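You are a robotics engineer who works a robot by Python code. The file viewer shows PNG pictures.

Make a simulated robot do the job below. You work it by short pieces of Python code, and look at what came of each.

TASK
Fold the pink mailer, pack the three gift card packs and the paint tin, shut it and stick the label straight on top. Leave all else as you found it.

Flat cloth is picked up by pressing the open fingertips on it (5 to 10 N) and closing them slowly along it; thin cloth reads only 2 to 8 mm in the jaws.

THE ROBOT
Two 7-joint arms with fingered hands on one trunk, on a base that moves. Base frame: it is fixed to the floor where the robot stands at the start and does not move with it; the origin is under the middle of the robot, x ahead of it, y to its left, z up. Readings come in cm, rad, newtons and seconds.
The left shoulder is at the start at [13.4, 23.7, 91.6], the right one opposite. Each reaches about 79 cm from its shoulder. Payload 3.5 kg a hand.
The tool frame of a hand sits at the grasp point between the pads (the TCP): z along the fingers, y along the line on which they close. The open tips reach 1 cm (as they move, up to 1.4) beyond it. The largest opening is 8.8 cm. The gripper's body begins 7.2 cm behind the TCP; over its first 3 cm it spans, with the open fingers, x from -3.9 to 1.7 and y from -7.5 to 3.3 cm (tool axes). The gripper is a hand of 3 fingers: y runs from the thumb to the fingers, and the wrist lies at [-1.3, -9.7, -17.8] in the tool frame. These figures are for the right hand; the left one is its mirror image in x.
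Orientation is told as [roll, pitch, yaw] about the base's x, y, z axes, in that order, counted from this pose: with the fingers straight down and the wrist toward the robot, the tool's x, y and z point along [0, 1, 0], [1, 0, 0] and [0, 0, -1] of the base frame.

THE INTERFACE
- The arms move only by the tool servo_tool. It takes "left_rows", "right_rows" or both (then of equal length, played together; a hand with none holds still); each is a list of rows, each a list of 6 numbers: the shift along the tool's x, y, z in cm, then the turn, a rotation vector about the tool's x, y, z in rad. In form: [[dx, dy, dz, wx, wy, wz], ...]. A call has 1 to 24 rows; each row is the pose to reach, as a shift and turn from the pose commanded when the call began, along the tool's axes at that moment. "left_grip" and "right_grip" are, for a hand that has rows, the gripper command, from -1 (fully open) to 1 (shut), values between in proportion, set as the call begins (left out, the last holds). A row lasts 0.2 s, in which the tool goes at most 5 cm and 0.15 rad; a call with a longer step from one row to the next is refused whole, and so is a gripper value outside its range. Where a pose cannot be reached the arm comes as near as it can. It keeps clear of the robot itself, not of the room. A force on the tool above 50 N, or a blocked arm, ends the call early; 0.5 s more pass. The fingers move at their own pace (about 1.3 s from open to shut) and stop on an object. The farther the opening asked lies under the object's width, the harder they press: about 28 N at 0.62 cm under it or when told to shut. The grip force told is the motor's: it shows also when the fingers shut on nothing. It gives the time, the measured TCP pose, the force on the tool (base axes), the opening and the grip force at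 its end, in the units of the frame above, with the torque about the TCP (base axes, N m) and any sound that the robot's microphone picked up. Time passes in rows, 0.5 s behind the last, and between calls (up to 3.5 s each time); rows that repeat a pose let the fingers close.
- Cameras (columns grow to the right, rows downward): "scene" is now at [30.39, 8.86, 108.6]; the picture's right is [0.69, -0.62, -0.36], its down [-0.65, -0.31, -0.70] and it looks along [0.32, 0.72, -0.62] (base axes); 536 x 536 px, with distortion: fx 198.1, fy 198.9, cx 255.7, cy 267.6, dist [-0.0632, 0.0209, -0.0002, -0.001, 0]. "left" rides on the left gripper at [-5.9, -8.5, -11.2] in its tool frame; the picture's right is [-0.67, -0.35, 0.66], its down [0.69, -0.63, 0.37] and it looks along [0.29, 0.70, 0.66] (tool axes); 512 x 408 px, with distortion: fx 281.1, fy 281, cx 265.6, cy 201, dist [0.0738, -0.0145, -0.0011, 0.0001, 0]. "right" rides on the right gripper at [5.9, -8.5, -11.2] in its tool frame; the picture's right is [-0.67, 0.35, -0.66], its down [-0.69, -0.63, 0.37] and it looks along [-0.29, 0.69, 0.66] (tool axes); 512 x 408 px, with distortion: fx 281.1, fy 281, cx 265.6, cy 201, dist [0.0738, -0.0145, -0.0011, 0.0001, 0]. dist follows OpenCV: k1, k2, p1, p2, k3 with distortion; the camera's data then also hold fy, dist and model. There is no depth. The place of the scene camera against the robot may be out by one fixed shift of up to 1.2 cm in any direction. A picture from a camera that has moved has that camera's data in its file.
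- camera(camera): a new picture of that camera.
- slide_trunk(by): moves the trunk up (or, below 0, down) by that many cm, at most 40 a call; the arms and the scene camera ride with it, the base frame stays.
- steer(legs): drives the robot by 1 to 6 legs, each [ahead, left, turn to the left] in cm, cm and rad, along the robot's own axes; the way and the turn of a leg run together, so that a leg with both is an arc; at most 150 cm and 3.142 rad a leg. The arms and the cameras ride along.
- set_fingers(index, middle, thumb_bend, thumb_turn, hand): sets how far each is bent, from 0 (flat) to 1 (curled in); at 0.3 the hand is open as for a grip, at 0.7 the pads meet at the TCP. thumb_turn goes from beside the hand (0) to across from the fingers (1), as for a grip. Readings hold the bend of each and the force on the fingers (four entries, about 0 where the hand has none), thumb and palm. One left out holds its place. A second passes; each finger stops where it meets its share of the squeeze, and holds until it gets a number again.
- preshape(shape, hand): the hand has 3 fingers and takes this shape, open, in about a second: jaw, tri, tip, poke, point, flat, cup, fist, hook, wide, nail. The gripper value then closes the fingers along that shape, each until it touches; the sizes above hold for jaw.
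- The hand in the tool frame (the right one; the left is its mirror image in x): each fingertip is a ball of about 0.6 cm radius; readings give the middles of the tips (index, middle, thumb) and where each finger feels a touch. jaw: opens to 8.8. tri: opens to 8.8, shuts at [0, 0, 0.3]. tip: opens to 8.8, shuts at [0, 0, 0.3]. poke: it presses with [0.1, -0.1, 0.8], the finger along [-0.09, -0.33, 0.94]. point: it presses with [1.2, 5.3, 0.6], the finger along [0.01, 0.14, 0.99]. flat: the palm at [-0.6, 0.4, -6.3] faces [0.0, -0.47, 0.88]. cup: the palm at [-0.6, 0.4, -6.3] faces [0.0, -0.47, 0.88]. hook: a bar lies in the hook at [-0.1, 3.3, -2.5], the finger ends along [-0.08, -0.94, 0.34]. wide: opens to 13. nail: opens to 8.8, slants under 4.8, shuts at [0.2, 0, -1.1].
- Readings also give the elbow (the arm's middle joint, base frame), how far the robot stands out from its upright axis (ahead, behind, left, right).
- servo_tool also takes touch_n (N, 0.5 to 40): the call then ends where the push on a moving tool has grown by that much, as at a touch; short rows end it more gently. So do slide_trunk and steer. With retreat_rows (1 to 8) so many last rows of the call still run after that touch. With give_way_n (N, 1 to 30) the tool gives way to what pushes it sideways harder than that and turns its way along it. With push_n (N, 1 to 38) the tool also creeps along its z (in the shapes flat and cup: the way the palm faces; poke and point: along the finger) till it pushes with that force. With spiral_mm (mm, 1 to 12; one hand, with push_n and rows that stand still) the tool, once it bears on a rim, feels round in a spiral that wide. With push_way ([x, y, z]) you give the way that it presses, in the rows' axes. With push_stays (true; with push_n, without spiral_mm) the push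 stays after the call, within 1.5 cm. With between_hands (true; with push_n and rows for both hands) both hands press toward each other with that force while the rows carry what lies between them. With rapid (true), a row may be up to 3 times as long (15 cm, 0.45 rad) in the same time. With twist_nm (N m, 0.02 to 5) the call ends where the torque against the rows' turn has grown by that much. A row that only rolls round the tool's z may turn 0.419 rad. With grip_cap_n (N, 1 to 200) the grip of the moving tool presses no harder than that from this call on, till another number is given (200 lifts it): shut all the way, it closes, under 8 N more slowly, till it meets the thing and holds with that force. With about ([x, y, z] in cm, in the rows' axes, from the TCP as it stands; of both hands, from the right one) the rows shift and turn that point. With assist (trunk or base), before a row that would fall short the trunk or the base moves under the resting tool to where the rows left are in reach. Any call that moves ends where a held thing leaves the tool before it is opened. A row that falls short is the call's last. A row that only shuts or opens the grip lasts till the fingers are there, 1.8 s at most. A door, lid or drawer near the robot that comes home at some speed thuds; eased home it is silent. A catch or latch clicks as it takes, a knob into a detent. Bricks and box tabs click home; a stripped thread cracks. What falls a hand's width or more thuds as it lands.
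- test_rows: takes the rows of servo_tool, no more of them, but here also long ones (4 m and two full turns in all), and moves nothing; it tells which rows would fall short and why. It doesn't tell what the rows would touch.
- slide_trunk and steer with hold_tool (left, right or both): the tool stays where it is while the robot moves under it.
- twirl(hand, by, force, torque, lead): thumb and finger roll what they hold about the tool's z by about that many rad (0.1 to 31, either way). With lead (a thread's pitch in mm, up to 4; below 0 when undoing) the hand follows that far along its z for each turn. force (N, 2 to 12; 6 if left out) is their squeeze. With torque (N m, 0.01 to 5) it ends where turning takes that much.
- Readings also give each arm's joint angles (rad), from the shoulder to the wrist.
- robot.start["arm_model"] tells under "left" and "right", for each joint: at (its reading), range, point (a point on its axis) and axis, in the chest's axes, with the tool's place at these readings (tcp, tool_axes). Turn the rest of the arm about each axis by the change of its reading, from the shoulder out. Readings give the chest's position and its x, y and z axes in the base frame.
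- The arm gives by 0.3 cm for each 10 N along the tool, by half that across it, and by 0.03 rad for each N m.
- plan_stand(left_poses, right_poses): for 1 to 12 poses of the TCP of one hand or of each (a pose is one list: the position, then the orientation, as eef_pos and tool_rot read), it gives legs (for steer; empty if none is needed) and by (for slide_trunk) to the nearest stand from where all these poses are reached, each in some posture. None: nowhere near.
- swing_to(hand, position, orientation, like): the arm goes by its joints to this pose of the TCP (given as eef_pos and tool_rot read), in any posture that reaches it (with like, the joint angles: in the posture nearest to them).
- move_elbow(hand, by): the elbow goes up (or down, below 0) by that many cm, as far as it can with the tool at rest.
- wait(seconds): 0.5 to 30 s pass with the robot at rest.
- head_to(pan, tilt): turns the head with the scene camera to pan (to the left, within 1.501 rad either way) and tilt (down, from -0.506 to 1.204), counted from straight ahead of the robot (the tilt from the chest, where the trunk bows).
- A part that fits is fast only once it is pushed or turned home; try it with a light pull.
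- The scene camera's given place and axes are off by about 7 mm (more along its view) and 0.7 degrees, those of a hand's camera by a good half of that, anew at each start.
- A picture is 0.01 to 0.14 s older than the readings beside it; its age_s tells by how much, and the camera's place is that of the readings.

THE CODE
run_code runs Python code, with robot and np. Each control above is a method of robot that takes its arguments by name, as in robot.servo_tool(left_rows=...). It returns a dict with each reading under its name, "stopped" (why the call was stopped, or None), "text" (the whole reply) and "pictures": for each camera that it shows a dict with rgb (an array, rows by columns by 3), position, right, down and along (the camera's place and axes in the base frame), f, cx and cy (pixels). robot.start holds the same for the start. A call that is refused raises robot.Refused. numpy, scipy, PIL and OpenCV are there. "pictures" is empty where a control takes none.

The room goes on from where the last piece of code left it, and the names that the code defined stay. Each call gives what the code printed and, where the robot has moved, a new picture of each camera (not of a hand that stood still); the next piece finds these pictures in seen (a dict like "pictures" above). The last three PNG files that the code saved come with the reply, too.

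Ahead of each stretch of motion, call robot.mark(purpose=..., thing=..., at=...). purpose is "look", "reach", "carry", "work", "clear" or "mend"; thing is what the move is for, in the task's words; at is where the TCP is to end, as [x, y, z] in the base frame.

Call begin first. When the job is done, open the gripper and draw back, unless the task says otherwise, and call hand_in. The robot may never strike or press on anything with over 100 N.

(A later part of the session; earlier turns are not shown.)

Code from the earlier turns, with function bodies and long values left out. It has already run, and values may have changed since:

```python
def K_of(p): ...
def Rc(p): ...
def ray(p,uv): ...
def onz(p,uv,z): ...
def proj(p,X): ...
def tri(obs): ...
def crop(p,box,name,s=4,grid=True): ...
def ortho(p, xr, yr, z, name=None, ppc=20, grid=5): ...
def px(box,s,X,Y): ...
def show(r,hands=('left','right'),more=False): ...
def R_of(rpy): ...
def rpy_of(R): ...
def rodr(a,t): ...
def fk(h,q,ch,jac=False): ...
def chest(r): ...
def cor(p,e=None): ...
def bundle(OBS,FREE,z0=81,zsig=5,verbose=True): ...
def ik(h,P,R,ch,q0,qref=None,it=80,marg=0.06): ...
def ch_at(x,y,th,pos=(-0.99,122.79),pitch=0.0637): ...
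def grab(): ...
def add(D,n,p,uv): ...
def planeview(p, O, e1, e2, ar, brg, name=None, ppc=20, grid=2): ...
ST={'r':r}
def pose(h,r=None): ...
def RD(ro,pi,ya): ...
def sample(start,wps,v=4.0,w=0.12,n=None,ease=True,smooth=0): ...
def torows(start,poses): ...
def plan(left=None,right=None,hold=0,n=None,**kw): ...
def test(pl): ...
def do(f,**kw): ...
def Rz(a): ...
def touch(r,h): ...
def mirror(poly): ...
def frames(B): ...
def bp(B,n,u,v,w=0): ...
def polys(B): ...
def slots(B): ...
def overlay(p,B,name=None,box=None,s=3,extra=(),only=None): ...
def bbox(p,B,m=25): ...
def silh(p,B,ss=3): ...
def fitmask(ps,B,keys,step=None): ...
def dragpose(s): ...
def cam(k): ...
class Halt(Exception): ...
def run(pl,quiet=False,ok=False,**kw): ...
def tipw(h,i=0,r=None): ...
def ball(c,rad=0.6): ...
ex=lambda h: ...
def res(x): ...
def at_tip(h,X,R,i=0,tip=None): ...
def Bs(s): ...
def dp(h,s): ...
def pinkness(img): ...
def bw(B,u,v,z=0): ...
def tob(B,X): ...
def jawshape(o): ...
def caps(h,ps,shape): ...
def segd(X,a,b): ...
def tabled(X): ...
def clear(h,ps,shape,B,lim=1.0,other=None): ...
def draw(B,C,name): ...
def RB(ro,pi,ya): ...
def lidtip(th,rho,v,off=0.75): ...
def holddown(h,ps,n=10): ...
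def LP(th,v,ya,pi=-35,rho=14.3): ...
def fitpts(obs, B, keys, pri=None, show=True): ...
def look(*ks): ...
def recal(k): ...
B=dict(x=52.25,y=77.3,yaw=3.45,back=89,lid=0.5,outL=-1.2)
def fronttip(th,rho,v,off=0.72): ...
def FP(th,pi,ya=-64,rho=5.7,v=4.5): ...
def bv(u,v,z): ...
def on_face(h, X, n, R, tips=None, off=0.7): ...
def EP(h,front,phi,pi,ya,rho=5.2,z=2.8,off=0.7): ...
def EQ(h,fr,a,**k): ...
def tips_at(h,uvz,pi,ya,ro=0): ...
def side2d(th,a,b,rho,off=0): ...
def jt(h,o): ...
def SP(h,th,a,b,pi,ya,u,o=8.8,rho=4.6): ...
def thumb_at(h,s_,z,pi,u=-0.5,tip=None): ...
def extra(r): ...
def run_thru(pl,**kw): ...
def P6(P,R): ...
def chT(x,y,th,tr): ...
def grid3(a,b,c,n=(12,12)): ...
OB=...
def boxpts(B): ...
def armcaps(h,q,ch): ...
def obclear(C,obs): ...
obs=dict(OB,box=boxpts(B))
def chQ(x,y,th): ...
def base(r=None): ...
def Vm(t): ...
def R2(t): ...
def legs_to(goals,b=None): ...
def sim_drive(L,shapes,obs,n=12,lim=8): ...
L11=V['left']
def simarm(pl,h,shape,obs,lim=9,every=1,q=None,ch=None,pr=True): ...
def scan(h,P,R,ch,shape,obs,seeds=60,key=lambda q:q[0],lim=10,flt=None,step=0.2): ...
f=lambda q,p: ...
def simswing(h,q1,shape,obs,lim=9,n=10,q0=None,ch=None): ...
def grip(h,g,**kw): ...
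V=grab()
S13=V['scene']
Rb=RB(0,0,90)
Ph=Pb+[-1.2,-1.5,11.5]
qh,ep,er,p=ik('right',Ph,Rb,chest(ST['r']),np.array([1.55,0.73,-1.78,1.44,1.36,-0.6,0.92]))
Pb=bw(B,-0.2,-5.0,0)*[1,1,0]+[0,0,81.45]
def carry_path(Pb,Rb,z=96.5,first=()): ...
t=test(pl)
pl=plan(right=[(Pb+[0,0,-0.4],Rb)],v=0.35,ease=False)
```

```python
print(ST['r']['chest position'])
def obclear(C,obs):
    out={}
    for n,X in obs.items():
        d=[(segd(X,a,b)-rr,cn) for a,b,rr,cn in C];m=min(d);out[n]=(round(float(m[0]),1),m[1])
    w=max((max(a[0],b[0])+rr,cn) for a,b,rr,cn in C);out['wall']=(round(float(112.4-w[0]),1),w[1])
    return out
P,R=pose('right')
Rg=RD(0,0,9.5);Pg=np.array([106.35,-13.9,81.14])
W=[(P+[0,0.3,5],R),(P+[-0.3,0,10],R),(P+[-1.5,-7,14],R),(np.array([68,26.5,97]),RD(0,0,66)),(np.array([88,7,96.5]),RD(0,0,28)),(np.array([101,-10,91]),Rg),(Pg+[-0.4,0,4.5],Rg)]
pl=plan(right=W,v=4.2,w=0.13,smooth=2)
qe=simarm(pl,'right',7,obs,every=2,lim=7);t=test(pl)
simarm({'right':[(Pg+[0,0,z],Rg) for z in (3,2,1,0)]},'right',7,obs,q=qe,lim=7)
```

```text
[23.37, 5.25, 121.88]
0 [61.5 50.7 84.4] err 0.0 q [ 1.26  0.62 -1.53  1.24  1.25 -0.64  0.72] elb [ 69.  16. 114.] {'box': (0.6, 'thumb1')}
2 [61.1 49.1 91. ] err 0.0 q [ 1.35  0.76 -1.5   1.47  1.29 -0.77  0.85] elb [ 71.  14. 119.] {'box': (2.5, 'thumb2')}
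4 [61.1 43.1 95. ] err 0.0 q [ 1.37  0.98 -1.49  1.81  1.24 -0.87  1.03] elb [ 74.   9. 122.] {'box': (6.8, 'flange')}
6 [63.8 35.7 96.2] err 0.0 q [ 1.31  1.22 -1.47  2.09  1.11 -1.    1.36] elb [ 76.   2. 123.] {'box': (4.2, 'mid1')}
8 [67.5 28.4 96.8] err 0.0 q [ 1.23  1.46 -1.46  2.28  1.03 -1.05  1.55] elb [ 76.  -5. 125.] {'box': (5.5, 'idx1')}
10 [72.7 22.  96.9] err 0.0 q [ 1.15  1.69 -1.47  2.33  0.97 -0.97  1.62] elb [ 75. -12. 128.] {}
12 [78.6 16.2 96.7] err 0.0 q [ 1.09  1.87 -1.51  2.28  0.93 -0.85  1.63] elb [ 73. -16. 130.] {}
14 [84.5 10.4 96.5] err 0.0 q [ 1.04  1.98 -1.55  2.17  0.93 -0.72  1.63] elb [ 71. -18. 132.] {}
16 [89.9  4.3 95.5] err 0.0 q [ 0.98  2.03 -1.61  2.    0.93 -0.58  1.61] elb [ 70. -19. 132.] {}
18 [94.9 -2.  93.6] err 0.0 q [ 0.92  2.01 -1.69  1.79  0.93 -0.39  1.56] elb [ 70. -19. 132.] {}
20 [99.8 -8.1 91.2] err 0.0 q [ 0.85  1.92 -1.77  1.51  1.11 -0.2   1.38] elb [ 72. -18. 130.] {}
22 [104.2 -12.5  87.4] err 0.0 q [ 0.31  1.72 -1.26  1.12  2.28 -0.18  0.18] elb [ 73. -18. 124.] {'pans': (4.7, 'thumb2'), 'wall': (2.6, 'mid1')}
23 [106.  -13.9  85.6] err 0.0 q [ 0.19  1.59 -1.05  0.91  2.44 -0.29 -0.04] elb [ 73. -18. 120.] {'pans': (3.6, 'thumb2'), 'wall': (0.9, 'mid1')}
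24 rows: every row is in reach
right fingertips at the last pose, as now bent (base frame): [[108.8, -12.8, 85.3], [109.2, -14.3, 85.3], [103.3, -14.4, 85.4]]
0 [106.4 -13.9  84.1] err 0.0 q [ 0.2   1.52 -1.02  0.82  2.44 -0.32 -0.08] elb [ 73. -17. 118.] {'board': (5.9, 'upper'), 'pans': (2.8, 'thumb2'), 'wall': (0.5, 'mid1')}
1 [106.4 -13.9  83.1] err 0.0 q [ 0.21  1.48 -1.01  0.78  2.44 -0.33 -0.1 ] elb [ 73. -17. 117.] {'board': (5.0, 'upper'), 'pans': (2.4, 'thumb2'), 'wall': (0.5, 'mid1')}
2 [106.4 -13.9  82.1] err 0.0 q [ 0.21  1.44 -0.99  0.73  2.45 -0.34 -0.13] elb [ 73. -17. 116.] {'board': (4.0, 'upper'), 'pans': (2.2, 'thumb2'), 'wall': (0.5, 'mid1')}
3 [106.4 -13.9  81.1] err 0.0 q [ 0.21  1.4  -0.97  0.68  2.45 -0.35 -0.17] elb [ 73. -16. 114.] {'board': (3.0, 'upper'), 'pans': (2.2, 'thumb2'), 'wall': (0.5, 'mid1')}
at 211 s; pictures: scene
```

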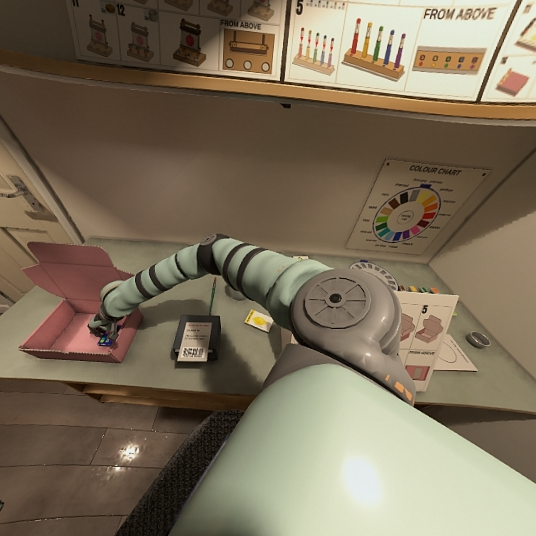

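```python
robot.mark(purpose='clear',thing='paint tin',at=[float(v) for v in P+[0,0,10]])
r=grip('right',-0.3)
W=[(P+[0,0.3,5],R),(P+[-0.3,0,10],R),(P+[-1.5,-7,14],R),(np.array([68,26.5,97]),RD(0,0,66)),(np.array([88,7,96.5]),RD(0,0,28)),(np.array([100,-9,91.5]),Rg),(Pg+[-1.5,0.6,6.5],Rg)]
pl=plan(right=W,v=4.2,w=0.13,smooth=2)
robot.mark(purpose='reach',thing='gift card pack',at=[float(v) for v in Pg])
r=run(pl);print(r['chest position'])
```

```text
t 212.2 stopped None
right pos [61.54, 50.59, 81.58] rot [0.003, 0.002, 1.595] F [0.2, -0.4, -0.1] open 5.74 gf 0.0 ff [0.0, 0.0, 0.1, 0.0, 0.0, 0.0]
   q [1.218, 0.585, -1.534, 1.175, 1.216, -0.585, 0.695] elbow [67.86, 15.39, 112.83] tips [[0.44, 3.43, 0.28], [-1.07, 3.38, 0.36], [0.01, -3.57, 0.38]] T [-0.01, 0.01, 0.02]
  | right joints allow a turn about the tool's z of: [1.745, 0.0]
t 217.5 stopped None
right pos [105.39, -13.16, 87.19] rot [0.008, -0.002, 0.169] F [0.3, -0.6, 0.8] open 5.74 gf 0.0 ff [0.0, 0.1, 0.0, 0.1, 0.1, 0.1]
   q [0.321, 1.681, -1.269, 1.03, 2.56, -0.218, -0.089] elbow [73.17, -17.56, 123.08] tips [[0.44, 3.43, 0.28], [-1.07, 3.38, 0.36], [-0.08, -3.49, 0.27]] T [-0.01, 0.0, -0.01]
  | right joints allow a turn about the tool's z of: [0.0, 0.0]
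   miss right [ 0.54  0.14 -0.45] 0.5
[23.52, 4.86, 122.02]
at 217 s; pictures: scene, right
```

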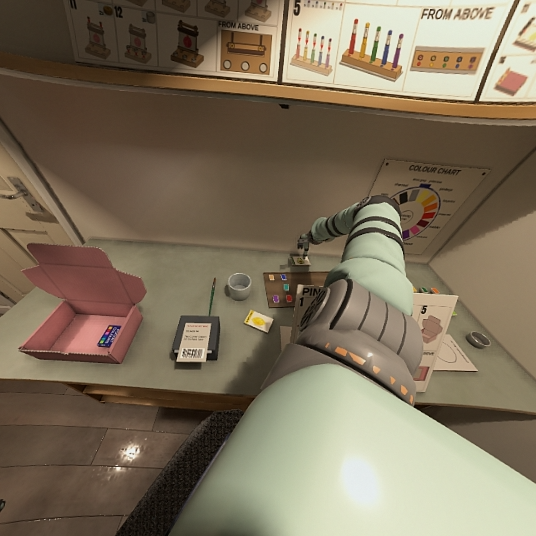

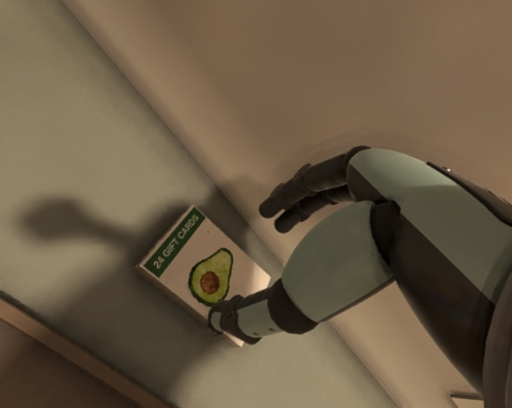

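```python
V=grab();R14=V['right'];S14=V['scene']
q=cor(R14);q['rgb']=np.clip(R14['rgb'].astype(float)*1.5,0,255).astype('u1')
ortho(q,(98,115),(-22,-6),81.1,'a.png',ppc=50,grid=1);print(base())
```

```text
[23.74   5.51   1.005]
at 217 s; pictures: a.png
```

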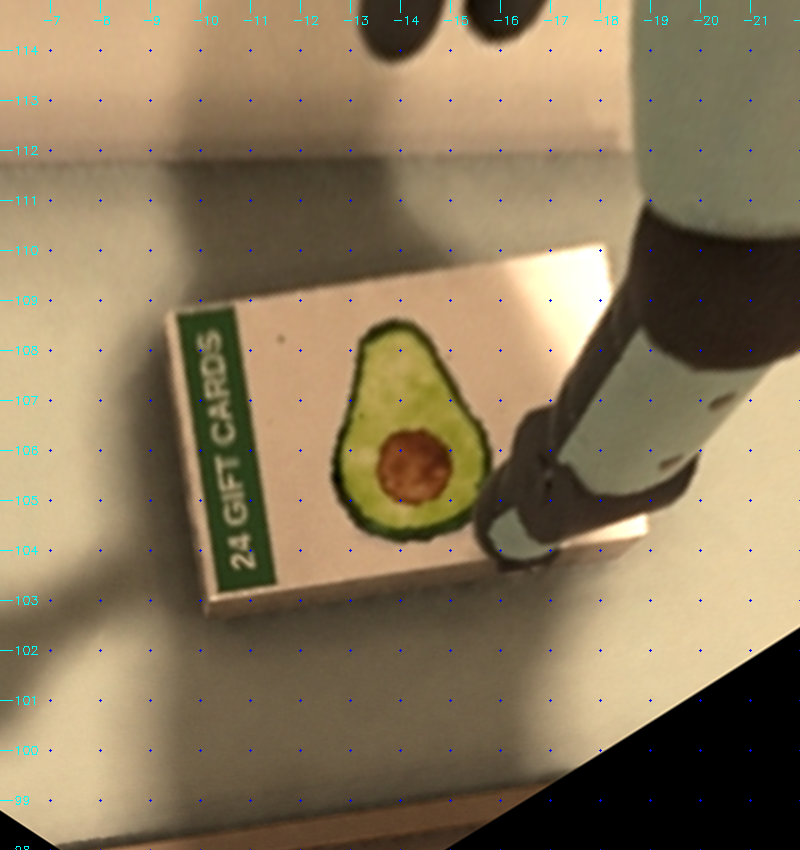

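```python
Rg=RD(0,0,9);Pg=np.array([106.5,-13.95,81.08])
pl=plan(right=[(Pg+[-0.1,0,3.6],Rg),(Pg+[0,0,1.8],Rg),(Pg,Rg)],v=1.6,smooth=1)
simarm(pl,'right',7.2,obs,every=2,lim=7);t=test(pl)
assert 'every row' in t['text']
r=run(pl,right_grip=-0.62);print(r['chest position'])
```

```text
0 [105.7 -13.4  86.5] err 0.0 q [ 0.33  1.65 -1.27  0.99  2.55 -0.23 -0.09] elb [ 74. -17. 122.] {'pans': (4.1, 'thumb2'), 'wall': (1.1, 'mid1')}
2 [106.4 -13.9  84.3] err 0.0 q [ 0.31  1.55 -1.22  0.85  2.58 -0.27 -0.14] elb [ 74. -17. 119.] {'board': (6.8, 'upper'), 'pans': (2.8, 'thumb2'), 'wall': (0.4, 'mid1')}
4 [106.5 -14.   81.9] err 0.0 q [ 0.29  1.45 -1.16  0.73  2.6  -0.3  -0.21] elb [ 74. -16. 116.] {'board': (4.5, 'upper'), 'pans': (2.2, 'thumb2'), 'wall': (0.3, 'mid1')}
5 [106.5 -14.   81.1] err 0.0 q [ 0.29  1.42 -1.15  0.69  2.61 -0.31 -0.23] elb [ 73. -16. 115.] {'board': (3.6, 'upper'), 'pans': (2.3, 'thumb2'), 'wall': (0.3, 'mid1')}
6 rows: every row is in reach
right fingertips at the last pose, as now bent (base frame): [[109.6, -13.0, 81.0], [109.8, -14.5, 81.0], [102.8, -14.6, 81.0]]
t 219.8 stopped None
right pos [106.36, -14.02, 81.26] rot [-0.006, 0.0, 0.157] F [0.6, -0.6, 0.3] open 7.18 gf 0.0 ff [0.1, 0.0, 0.0, 0.0, 0.1, 0.0]
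   q [0.223, 1.408, -1.007, 0.693, 2.473, -0.33, -0.166] elbow [72.92, -16.38, 115.07] tips [[0.49, 4.09, 0.27], [-1.01, 4.11, 0.34], [-0.07, -4.29, 0.25]] T [-0.02, 0.01, -0.02]
  | right joints allow a turn about the tool's z of: [0.0, -0.349]
   miss right [-0.14 -0.07  0.18] 0.3
[23.38, 4.85, 122.17]
at 220 s; pictures: scene, right
```

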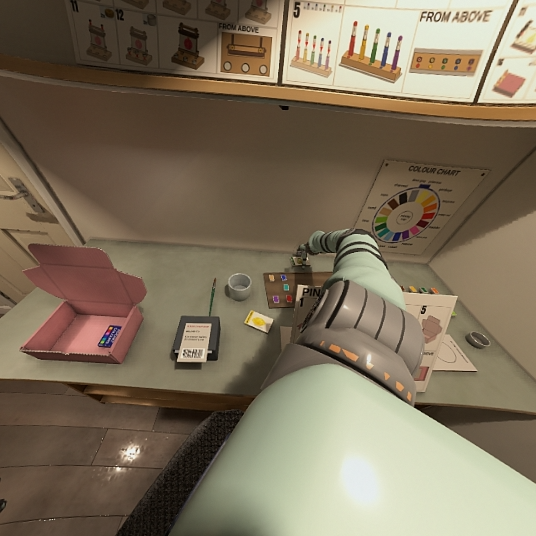

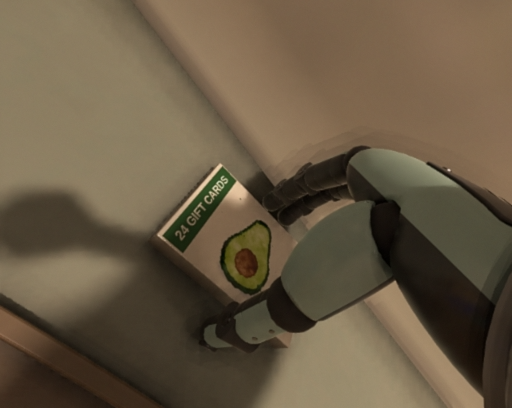

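```python
r=do('servo_tool',right_rows=[[0,0.05,0.15,0,0,0],[0,0.1,0.27,0,0,0]],touch_n=3);show(r,('right',),True)
r=grip('right',1,grip_cap_n=12)
assert 5.1<r['right_opening']<6.1
P,R=pose('right')
pl=plan(right=[(P+[-0.1,0,2.5],R),(P+[-2.8,2.0,8.5],R)],v=2.6,smooth=1)
robot.mark(purpose='carry',thing='gift card pack',at=[61,58,81.6])
r=run(pl)
```

```text
t 220.4 stopped None
right pos [106.35, -14.16, 81.06] rot [-0.005, 0.002, 0.157] F [-0.7, 0.4, 0.3] open 7.18 gf 0.1 ff [0.0, 0.0, 0.0, 0.1, 0.1, 0.1]
   q [0.225, 1.396, -1.0, 0.675, 2.475, -0.339, -0.175] elbow [72.72, -15.94, 114.52] tips [[0.49, 4.09, 0.27], [-1.01, 4.11, 0.34], [-0.07, -4.29, 0.25]] T [0.01, 0.04, -0.02]
  | right joints allow a turn about the tool's z of: [0.0, -0.175]
t 221.9 stopped None
right pos [106.39, -14.15, 81.03] rot [-0.005, 0.002, 0.157] F [0.0, -1.0, 0.2] open 5.16 gf 11.7 ff [7.3, 4.7, 0.1, 0.1, 11.6, 0.0]
   q [0.227, 1.395, -1.0, 0.672, 2.473, -0.339, -0.175] elbow [72.61, -16.06, 114.67] tips [[0.5, 3.22, 0.26], [-0.95, 3.25, 0.31], [-0.04, -3.39, 0.17]] T [0.01, -0.03, -0.03]
  | right joints allow a turn about the tool's z of: [0.0, -0.175]
t 223.5 stopped None
right pos [103.59, -12.03, 89.52] rot [-0.005, 0.002, 0.157] F [1.2, 0.0, -0.3] open 5.16 gf 11.7 ff [7.5, 4.1, 0.1, 0.0, 11.5, 0.0]
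   q [0.443, 1.799, -1.414, 1.227, 2.101, -0.154, 0.389] elbow [72.52, -17.7, 126.68] tips [[0.57, 3.11, 0.37], [-0.97, 3.26, 0.27], [0.15, -3.44, 0.4]] T [-0.01, 0.03, 0.03]
  | right joints allow a turn about the tool's z of: [0.0, 0.0]
   miss right [ 0.    0.12 -0.01] 0.0
at 224 s; pictures: scene, right
```

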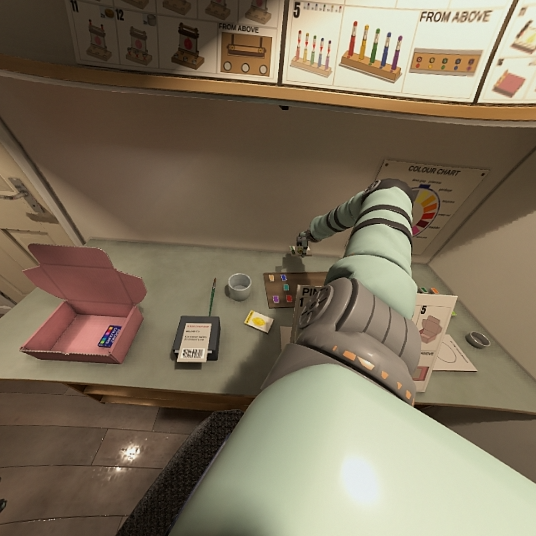

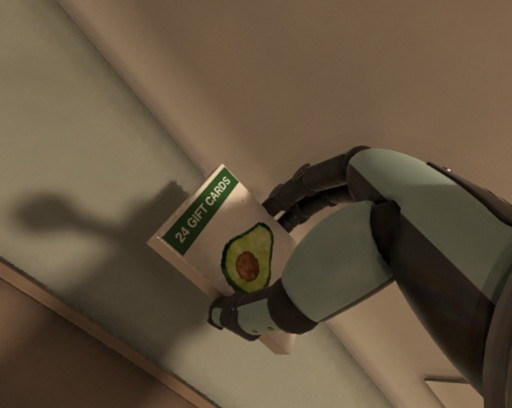

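```python
print(tob(B,[61.54,50.59,81]))
for lean,vv in ((0,2.6),(4,2.6),(7,3.0)):
    Rb=RB(0,-lean,90);Pb=bw(B,-0.3,vv,0)*[1,1,0]+[0,0,81.25+0.05*lean]
    W=[(np.array([96,-3,94]),RD(0,0,15)),(np.array([86,9,96.5]),RD(0,0,32)),(np.array([67,26.5,97]),RD(0,0,66)),(np.array([Pb[0]-1.5,Pb[1]-11,95.5]),Rb),(Pb+[-0.3,-1.5,10],Rb),(Pb+[0,0,5],Rb),(Pb,Rb)]
    pl=plan(right=W,v=4.0,w=0.13,smooth=2);print(lean,np.round(Rb[:,2],2));t=test(pl)
    if lean==4: simarm(pl,'right',5.3,obs,every=2,lim=7)
```

```text
[-0.178 -5.207  0.73 ]
0 [ 0.  0. -1.]
26 rows: every row is in reach
right fingertips at the last pose, as now bent (base frame): [[60.8, 61.6, 80.8], [62.3, 61.7, 80.9], [61.3, 55.1, 80.8]]
4 [-0.    0.07 -1.  ]
26 rows: every row is in reach
right fingertips at the last pose, as now bent (base frame): [[60.8, 61.6, 81.3], [62.3, 61.7, 81.3], [61.3, 55.1, 80.8]]
0 [102.  -10.1  90.5] err 0.0 q [ 0.56  1.85 -1.5   1.36  1.53 -0.18  0.97] elb [ 72. -18. 128.] {'wall': (5.4, 'mid1')}
2 [97.7 -5.1 92.9] err 0.0 q [ 0.6   1.96 -1.43  1.65  1.03 -0.32  1.51] elb [ 71. -19. 131.] {}
4 [92.9  0.7 94.7] err 0.0 q [ 0.66  2.02 -1.37  1.89  0.93 -0.48  1.64] elb [ 70. -19. 133.] {}
6 [88.   6.5 95.9] err 0.0 q [ 0.71  2.   -1.3   2.06  0.92 -0.62  1.66] elb [ 71. -19. 132.] {}
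8 [82.6 12.1 96.6] err 0.0 q [ 0.76  1.94 -1.24  2.2   0.93 -0.77  1.65] elb [ 72. -18. 131.] {}
10 [76.9 17.4 96.7] err 0.0 q [ 0.82  1.81 -1.19  2.3   0.96 -0.92  1.63] elb [ 73. -16. 129.] {}
12 [71.3 22.6 96.9] err 0.0 q [ 0.9   1.62 -1.17  2.34  1.02 -1.09  1.59] elb [ 75. -12. 125.] {}
14 [66.7 28.6 96.8] err 0.0 q [ 0.99  1.39 -1.18  2.28  1.07 -1.19  1.51] elb [ 77.  -6. 122.] {'box': (6.2, 'idx1')}
16 [63.8 35.7 96.3] err 0.0 q [ 1.08  1.17 -1.2   2.1   1.1  -1.16  1.35] elb [ 76.   1. 119.] {'box': (4.1, 'mid1')}
18 [61.3 43.  95.7] err 0.0 q [ 1.16  0.95 -1.22  1.84  1.14 -1.06  1.11] elb [ 74.   7. 117.] {'box': (6.9, 'mid1')}
20 [60.3 50.2 94.1] err 0.0 q [ 1.23  0.74 -1.25  1.51  1.22 -0.92  0.84] elb [ 71.  13. 116.] {'box': (5.6, 'wrist')}
22 [60.9 56.2 90.2] err 0.0 q [ 1.25  0.5  -1.26  1.07  1.31 -0.78  0.55] elb [ 66.  18. 114.] {'box': (3.4, 'fore')}
24 [61.2 58.2 84.1] err 0.0 q [ 1.21  0.27 -1.23  0.65  1.43 -0.63  0.19] elb [ 61.  20. 111.] {'box': (2.7, 'fore')}
25 [61.2 58.4 81.4] err 0.0 q [ 1.19  0.15 -1.16  0.41  1.54 -0.57 -0.08] elb [ 58.  22. 110.] {'box': (0.2, 'thumb2')}
7 [-0.    0.12 -0.99]
26 rows: every row is in reach
right fingertips at the last pose, as now bent (base frame): [[60.8, 62.0, 81.6], [62.3, 62.1, 81.6], [61.3, 55.5, 80.8]]
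at 224 s; pictures: scene
```

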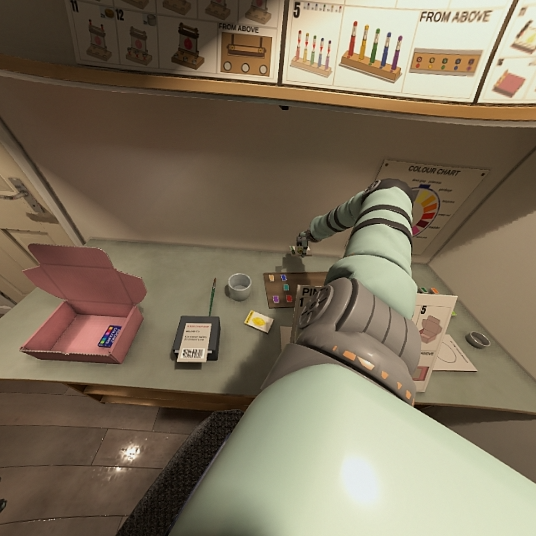

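```python
Rb=RB(0,-4,90);Pb=bw(B,-0.3,2.6,0)*[1,1,0]+[0,0,81.45]
W=[(np.array([96,-3,94]),RD(0,0,15)),(np.array([85,10,96.5]),RD(0,0,34)),(np.array([64,28,96.5]),RD(0,0,72)),(np.array([Pb[0]-1.8,Pb[1]-13,95]),Rb),(Pb+[-0.3,-1.5,10],Rb),(Pb+[0,0,5],Rb),(Pb+[0,0,1.0],Rb)]
pl=plan(right=W,v=4.15,w=0.135,smooth=2);t=test(pl);assert 'every row' in t['text']
robot.mark(purpose='carry',thing='gift card pack',at=[float(v) for v in Pb])
r=run(pl)
pl=plan(right=[(Pb+[0,0,-0.4],Rb)],v=0.35,ease=False)
r=run(pl,touch_n=2.5)
```

```text
25 rows: every row is in reach
right fingertips at the last pose, as now bent (base frame): [[60.8, 61.6, 82.3], [62.3, 61.7, 82.3], [61.3, 55.1, 81.8]]
t 230.2 stopped None
right pos [61.48, 58.62, 82.18] rot [-0.008, -0.07, 1.592] F [0.7, -0.3, -0.8] open 5.14 gf 11.9 ff [7.2, 4.5, 0.0, 0.0, 11.6, 0.1]
   q [1.203, 0.264, -1.264, 0.62, 1.449, -0.581, 0.155] elbow [60.5, 20.75, 110.01] tips [[0.57, 3.11, 0.37], [-0.86, 3.22, 0.3], [0.15, -3.44, 0.4]] T [-0.01, -0.01, 0.02]
  | right joints allow a turn about the tool's z of: [0.0, 0.0]
   miss right [ 0.239  0.227 -0.27 ] 0.5
t 231.6 stopped stopped in row 4 (right hand): the force on the tool changed by as much as was asked; the commanded pose now lies on the row's line, as far along as the tool got
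right pos [61.26, 58.41, 81.43] rot [0.001, -0.064, 1.592] F [0.2, 0.5, 1.2] open 5.1 gf 12.0 ff [7.4, 4.7, 0.1, 0.0, 12.8, 0.1]
   q [1.194, 0.244, -1.248, 0.585, 1.471, -0.576, 0.11] elbow [59.92, 20.67, 109.51] tips [[0.57, 3.11, 0.37], [-0.86, 3.22, 0.3], [-0.02, -3.39, 0.12]] T [-0.01, 0.04, 0.01]
  | right joints allow a turn about the tool's z of: [0.0, 0.0] | stopped in row 4 (right hand): the force on the tool changed by as much as was asked; the commanded pose now lies on the row's line, as far along as the tool got
   miss right [0.019 0.017 0.38 ] 0.3
at 232 s; pictures: scene, right
```

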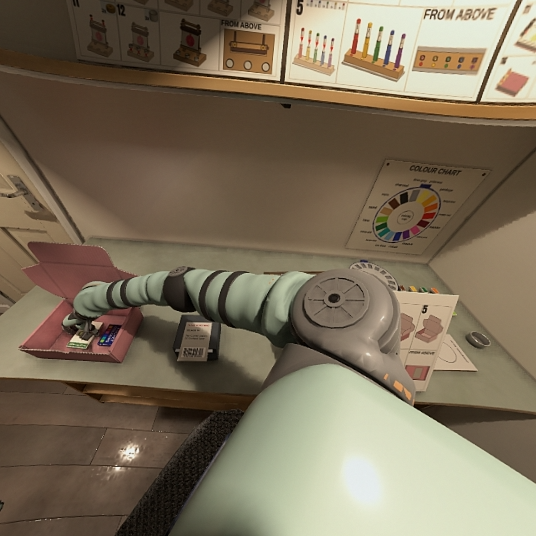

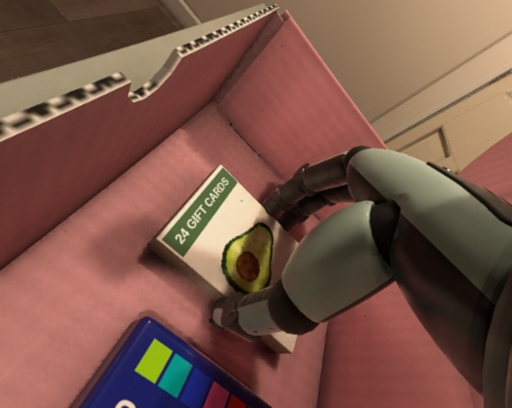

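```python
def relpose(P,R,stand,b=None):
    # world pose now that becomes (P,R) once the base has driven to stand
    b=base() if b is None else b;d=b[2]-np.radians(stand[2]);M=np.eye(3);M[:2,:2]=R2(d)
    return M@(np.array(P,float)-[stand[0],stand[1],0])+[b[0],b[1],0],M@R
TS=(22,-22,0)
PR=relpose((72.5,-37,112.5),RD(0,0,0),TS);PL=relpose((68.5,7.5,97),RD(0,0,-19.5),TS);print(PR[0],PL[0],pose('left')[0],rpy_of(PL[1]))
P,R=pose('right')
pl=plan(right=[(P+[0,-0.2,5],R),(P+[-0.3,-1.5,11],R),(P+[-1.5,-9,22],RD(0,0,72)),PR],left=[PL],v=4.2,w=0.13,smooth=2)
qR=simarm(pl,'right',6.8,obs,every=1,lim=7);qL=simarm(pl,'left',7.6,obs,every=3,lim=7);t=test(pl)
def sim_drive2(L,Q,shapes,obs,n=16,lim=8):
    old=ST['r'];r=dict(old);ch=chest(old)
    for h,q in Q.items():
        P,R,_=fk(h,q,ch);r[h+'_joint angles']=q;r[h+'_eef_pos']=P;r[h+'_tool_rot']=rpy_of(R)
    ST['r']=r
    try: sim_drive(L,shapes,obs,n,lim)
    finally: ST['r']=old
L=legs_to([TS]);print(L)
sim_drive2(L,{'right':qR,'left':qL},{'left':7.6,'right':6.8},obs,n=24,lim=10)
```

```text
[ 63.475  40.099 112.5  ] [23.765 60.578 97.   ] [29.66 42.04 93.27] [0.    0.    0.665]
0 [61.2 58.2 84. ] err 0.0 q [ 1.22  0.32 -1.27  0.72  1.43 -0.63  0.25] elb [ 62.  20. 111.] {'box': (2.7, 'fore')}
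1 [61.2 57.8 87.2] err 0.0 q [ 1.25  0.41 -1.29  0.89  1.38 -0.7   0.41] elb [ 64.  20. 112.] {'box': (2.9, 'fore')}
2 [61.  56.9 90.7] err 0.0 q [ 1.29  0.5  -1.29  1.06  1.35 -0.78  0.55] elb [ 66.  18. 114.] {'box': (3.2, 'fore')}
3 [60.7 55.4 94.1] err 0.0 q [ 1.33  0.6  -1.29  1.24  1.31 -0.9   0.77] elb [ 68.  17. 116.] {'box': (4.6, 'fore')}
4 [60.4 53.5 97.3] err 0.0 q [ 1.37  0.67 -1.3   1.4   1.3  -1.04  1.02] elb [ 70.  16. 119.] {'box': (6.3, 'wrist')}
5 [ 60.2  51.4 100.4] err 0.0 q [ 1.42  0.75 -1.3   1.54  1.33 -1.19  1.23] elb [ 71.  15. 121.] {}
6 [ 60.3  49.1 103.4] err 0.0 q [ 1.48  0.82 -1.3   1.66  1.4  -1.33  1.41] elb [ 72.  14. 123.] {}
7 [ 60.9  46.6 106.1] err 0.0 q [ 1.52  0.9  -1.29  1.77  1.46 -1.42  1.54] elb [ 73.  12. 125.] {'box': (6.3, 'mid1')}
8 [ 61.9  44.1 108.6] err 0.0 q [ 1.57  0.99 -1.29  1.87  1.53 -1.5   1.64] elb [ 73.  10. 127.] {'box': (5.6, 'mid1')}
9 [ 62.8  41.9 110.7] err 0.0 q [ 1.61  1.06 -1.29  1.94  1.61 -1.57  1.73] elb [ 74.   8. 129.] {'box': (5.1, 'mid2')}
10 [ 63.5  40.1 112.5] err 0.0 q [ 1.64  1.13 -1.28  1.99  1.67 -1.61  1.77] elb [ 74.   7. 130.] {'box': (5.9, 'mid2')}
0 [29.3 43.3 93.5] err 0.0 q [ 1.39  1.38 -1.86  2.4   0.45 -0.54  1.29] elb [ -6.  50. 126.] {}
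3 [27.6 48.5 94.6] err 0.0 q [ 1.49  1.45 -1.91  2.33  0.6  -0.52  1.29] elb [ -7.  49. 128.] {}
6 [25.8 54.1 95.7] err 0.0 q [ 1.61  1.49 -1.99  2.22  0.8  -0.51  1.23] elb [ -8.  49. 130.] {}
9 [24.2 59.3 96.7] err 0.0 q [ 1.71  1.49 -2.06  2.1   1.02 -0.53  1.18] elb [ -7.  48. 131.] {}
10 [23.8 60.6 97. ] err 0.0 q [ 1.73  1.49 -2.08  2.06  1.07 -0.53  1.15] elb [ -7.  48. 131.] {}
11 rows: every row is in reach
left fingertips at the last pose, as now bent (base frame): [[23.9, 60.5, 96.8], [23.0, 61.1, 101.1], [23.8, 60.1, 100.5]]
right fingertips at the last pose, as now bent (base frame): [[64.7, 42.7, 112.3], [65.9, 42.0, 112.2], [61.6, 36.9, 112.3]]
[[-15.41, -24.28, -1.005]]
end [ 22. -22.   0.] {'base xmax': np.float64(56.6), ('right', 'box'): (6.8, 'idx2', np.float64(0.04)), ('left', 'box'): (8.3, 'mid1', np.float64(0.62)), ('right', 'board'): (5.1, 'thumb2', np.float64(1.0)), ('left', 'disp'): (8.4, 'mid2', np.float64(0.67)), ('left', 'board'): (9.7, 'palm', np.float64(1.0))}
at 232 s; pictures: scene
```

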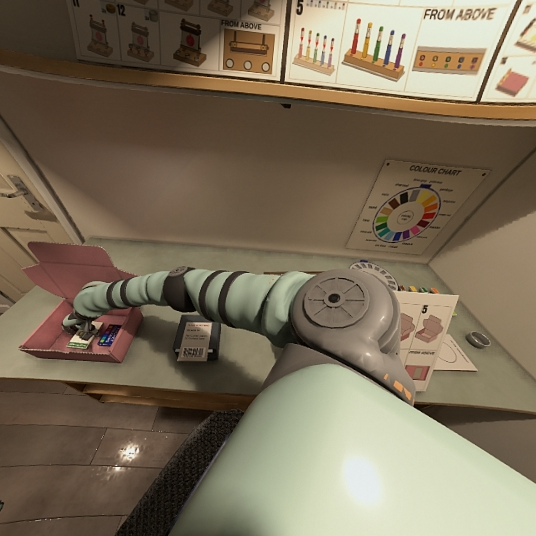

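```python
robot.mark(purpose='clear',thing='gift card pack',at=[float(v) for v in PR[0]])
r=grip('right',-0.53)
P,R=pose('right')
pl=plan(right=[(P+[0,-0.2,5],R),(P+[-0.3,-1.5,11],R),(P+[-1.5,-9,22],RD(0,0,72)),PR],left=[PL],v=4.2,w=0.13,smooth=2)
r=run(pl)
robot.mark(purpose='reach',thing='gift card pack',at=[72,4.2,81.1])
r=do('preshape',shape='jaw',hand='left');show(r,('left',),True)
L=legs_to([(21,-7,30),TS]);print(L)
sim_drive(L,{'left':8.8,'right':6.8},obs,n=12,lim=10)
```

```text
t 232.8 stopped None
right pos [61.25, 58.41, 81.4] rot [0.001, -0.064, 1.592] F [0.4, 0.3, 1.0] open 6.86 gf 0.2 ff [0.0, 0.1, 0.0, 0.1, 0.4, 0.0]
   q [1.192, 0.244, -1.248, 0.585, 1.47, -0.574, 0.11] elbow [60.07, 20.75, 109.54] tips [[0.56, 3.98, 0.33], [-0.85, 3.91, 0.28], [0.0, -4.33, 0.14]] T [0.01, 0.0, -0.05]
  | right joints allow a turn about the tool's z of: [0.0, 0.0]
t 236.1 stopped None
left pos [23.77, 60.56, 97.01] rot [-0.002, 0.001, 0.662] F [-0.2, 0.0, 0.5] open 0.01 gf 0.0 ff [0.1, 0.0, 0.0, 0.1, 0.0, 0.0]
   q [1.719, 1.501, -2.061, 2.075, 1.077, -0.536, 1.14] elbow [-7.67, 47.99, 130.98] tips [[-0.17, 0.12, 0.34], [0.84, -0.26, -4.07], [-0.45, -0.25, -3.45]] T [0.0, 0.01, 0.0]
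right pos [63.33, 39.87, 112.48] rot [0.003, -0.002, 1.007] F [-1.3, -0.7, -0.8] open 6.61 gf 0.0 ff [0.0, 0.0, 0.1, 0.0, 0.0, 0.1]
   q [1.635, 1.14, -1.269, 2.014, 1.663, -1.614, 1.778] elbow [74.51, 6.09, 129.97] tips [[0.56, 3.98, 0.33], [-0.85, 3.91, 0.28], [0.03, -4.01, 0.19]] T [-0.02, 0.0, 0.02]
  | left joints allow a turn about the tool's z of: [0.0, -1.745] | right joints allow a turn about the tool's z of: [1.571, -2.094]
   miss left [ 0.005 -0.018  0.01 ] 0.2
   miss right [-0.145 -0.229 -0.02 ] 0.2
t 237.0 stopped None
left pos [23.77, 60.58, 96.99] rot [-0.002, 0.001, 0.662] F [0.8, 0.0, 0.1] open 7.88 gf 0.0 ff [0.0, 0.0, 0.0, 0.0, 0.0, 0.0]
   q [1.719, 1.501, -2.061, 2.075, 1.077, -0.536, 1.14] elbow [-7.67, 47.99, 130.98] tips [[-0.44, 4.86, 0.32], [1.01, 4.32, 0.42], [-0.01, -4.79, 0.27]] T [-0.01, -0.03, 0.01]
[[-10.74, -7.2, -0.4814], [-2.95, -14.92, -0.5236]]
end [ 22. -22.  -0.] {'base xmax': np.float64(53.8), ('right', 'box'): (7.2, 'idx2', np.float64(0.08)), ('left', 'box'): (8.8, 'mid2', np.float64(1.0)), ('right', 'board'): (5.0, 'thumb2', np.float64(1.0)), ('left', 'disp'): (8.4, 'mid2', np.float64(0.42)), ('left', 'board'): (9.7, 'palm', np.float64(1.0))}
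at 237 s; pictures: scene, right, left
```

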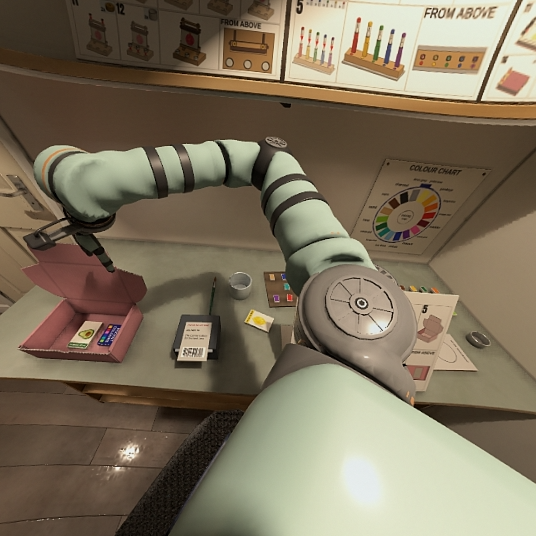

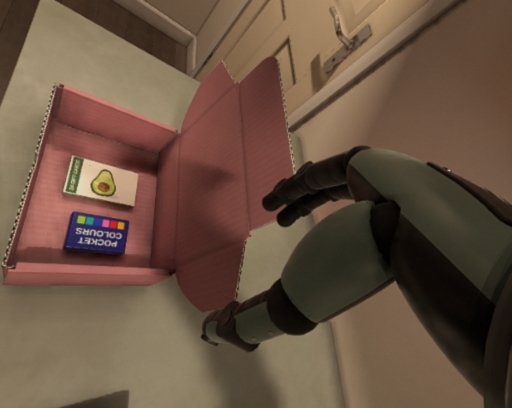

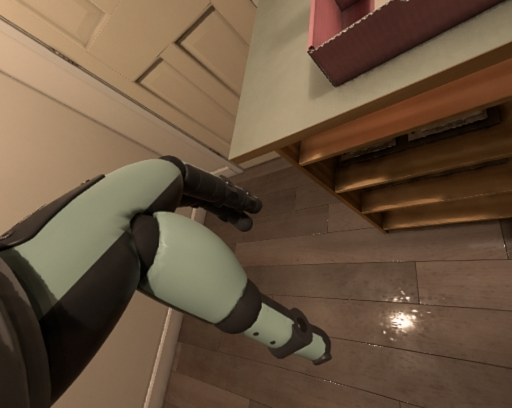

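```python
V=grab();R15=V['right'];S15=V['scene'];L15=V['left']
robot.mark(purpose='reach',thing='gift card pack',at=[68.5,7.5,97])
r=do('steer',legs=L);show(r,more=True);print(base())
```

```text
t 240.7 stopped None
left pos [68.43, 7.52, 97.04] rot [-0.001, 0.001, -0.349] F [0.2, -1.1, 0.2] open 8.27 gf 0.0 ff [0.1, 0.0, 0.1, 0.1, 0.0, 0.0]
   q [1.719, 1.501, -2.061, 2.075, 1.077, -0.536, 1.14] elbow [41.54, 27.55, 131.19] tips [[-0.5, 4.9, 0.2], [0.95, 4.97, 0.36], [0.01, -4.97, 0.13]] T [0.02, -0.02, -0.01]
right pos [72.12, -37.05, 112.47] rot [0.004, -0.003, -0.004] F [0.5, -0.1, -0.8] open 6.61 gf 0.1 ff [0.0, 0.1, 0.0, 0.0, 0.0, 0.1]
   q [1.635, 1.14, -1.269, 2.014, 1.663, -1.613, 1.778] elbow [49.49, -63.99, 130.05] tips [[0.56, 3.98, 0.33], [-0.85, 3.91, 0.28], [0.03, -4.01, 0.19]] T [-0.02, 0.02, 0.04]
[ 22.07  -21.46   -0.003]
at 241 s; pictures: scene, right, left
```

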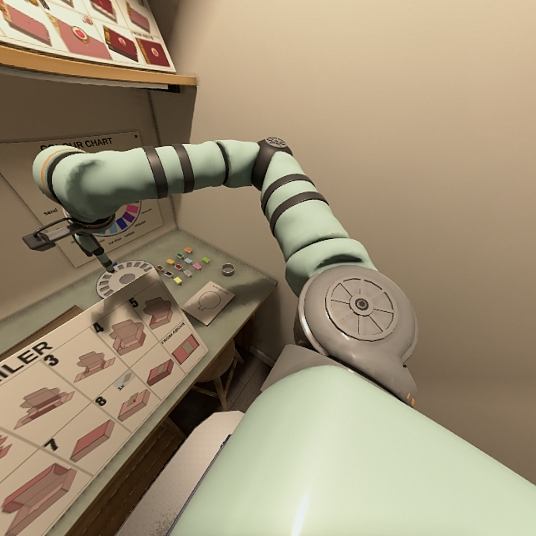

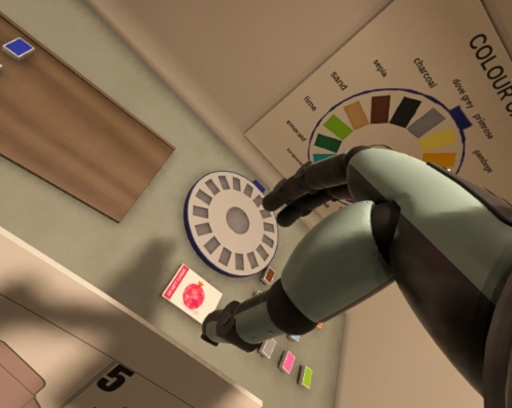

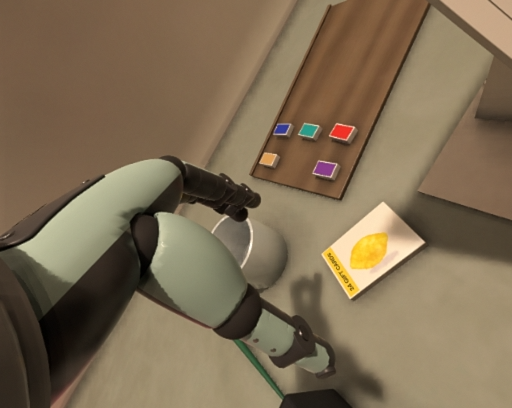

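```python
V=grab();R16=V['right'];S16=V['scene'];L16=V['left']
q=cor(R16);ortho(q,(70,100),(-66,-32),81.1,'a.png',ppc=28,grid=2)
q=cor(L16);ortho(q,(62,82),(-8,14),81.1,'b.png',ppc=42,grid=1)
print(tri([(cor(R16),np.array([261.5,403.])),(cor(S16),np.array([152,271.5]))]))
crop(R16,(140,240,340,408),'c.png',s=5)
```

```text
(array([ 67.626, -44.666, 106.397]), [array([-10.2,  -0.1]), array([ 0.6, -2.6])])
at 241 s; pictures: a.png, b.png, c.png
```

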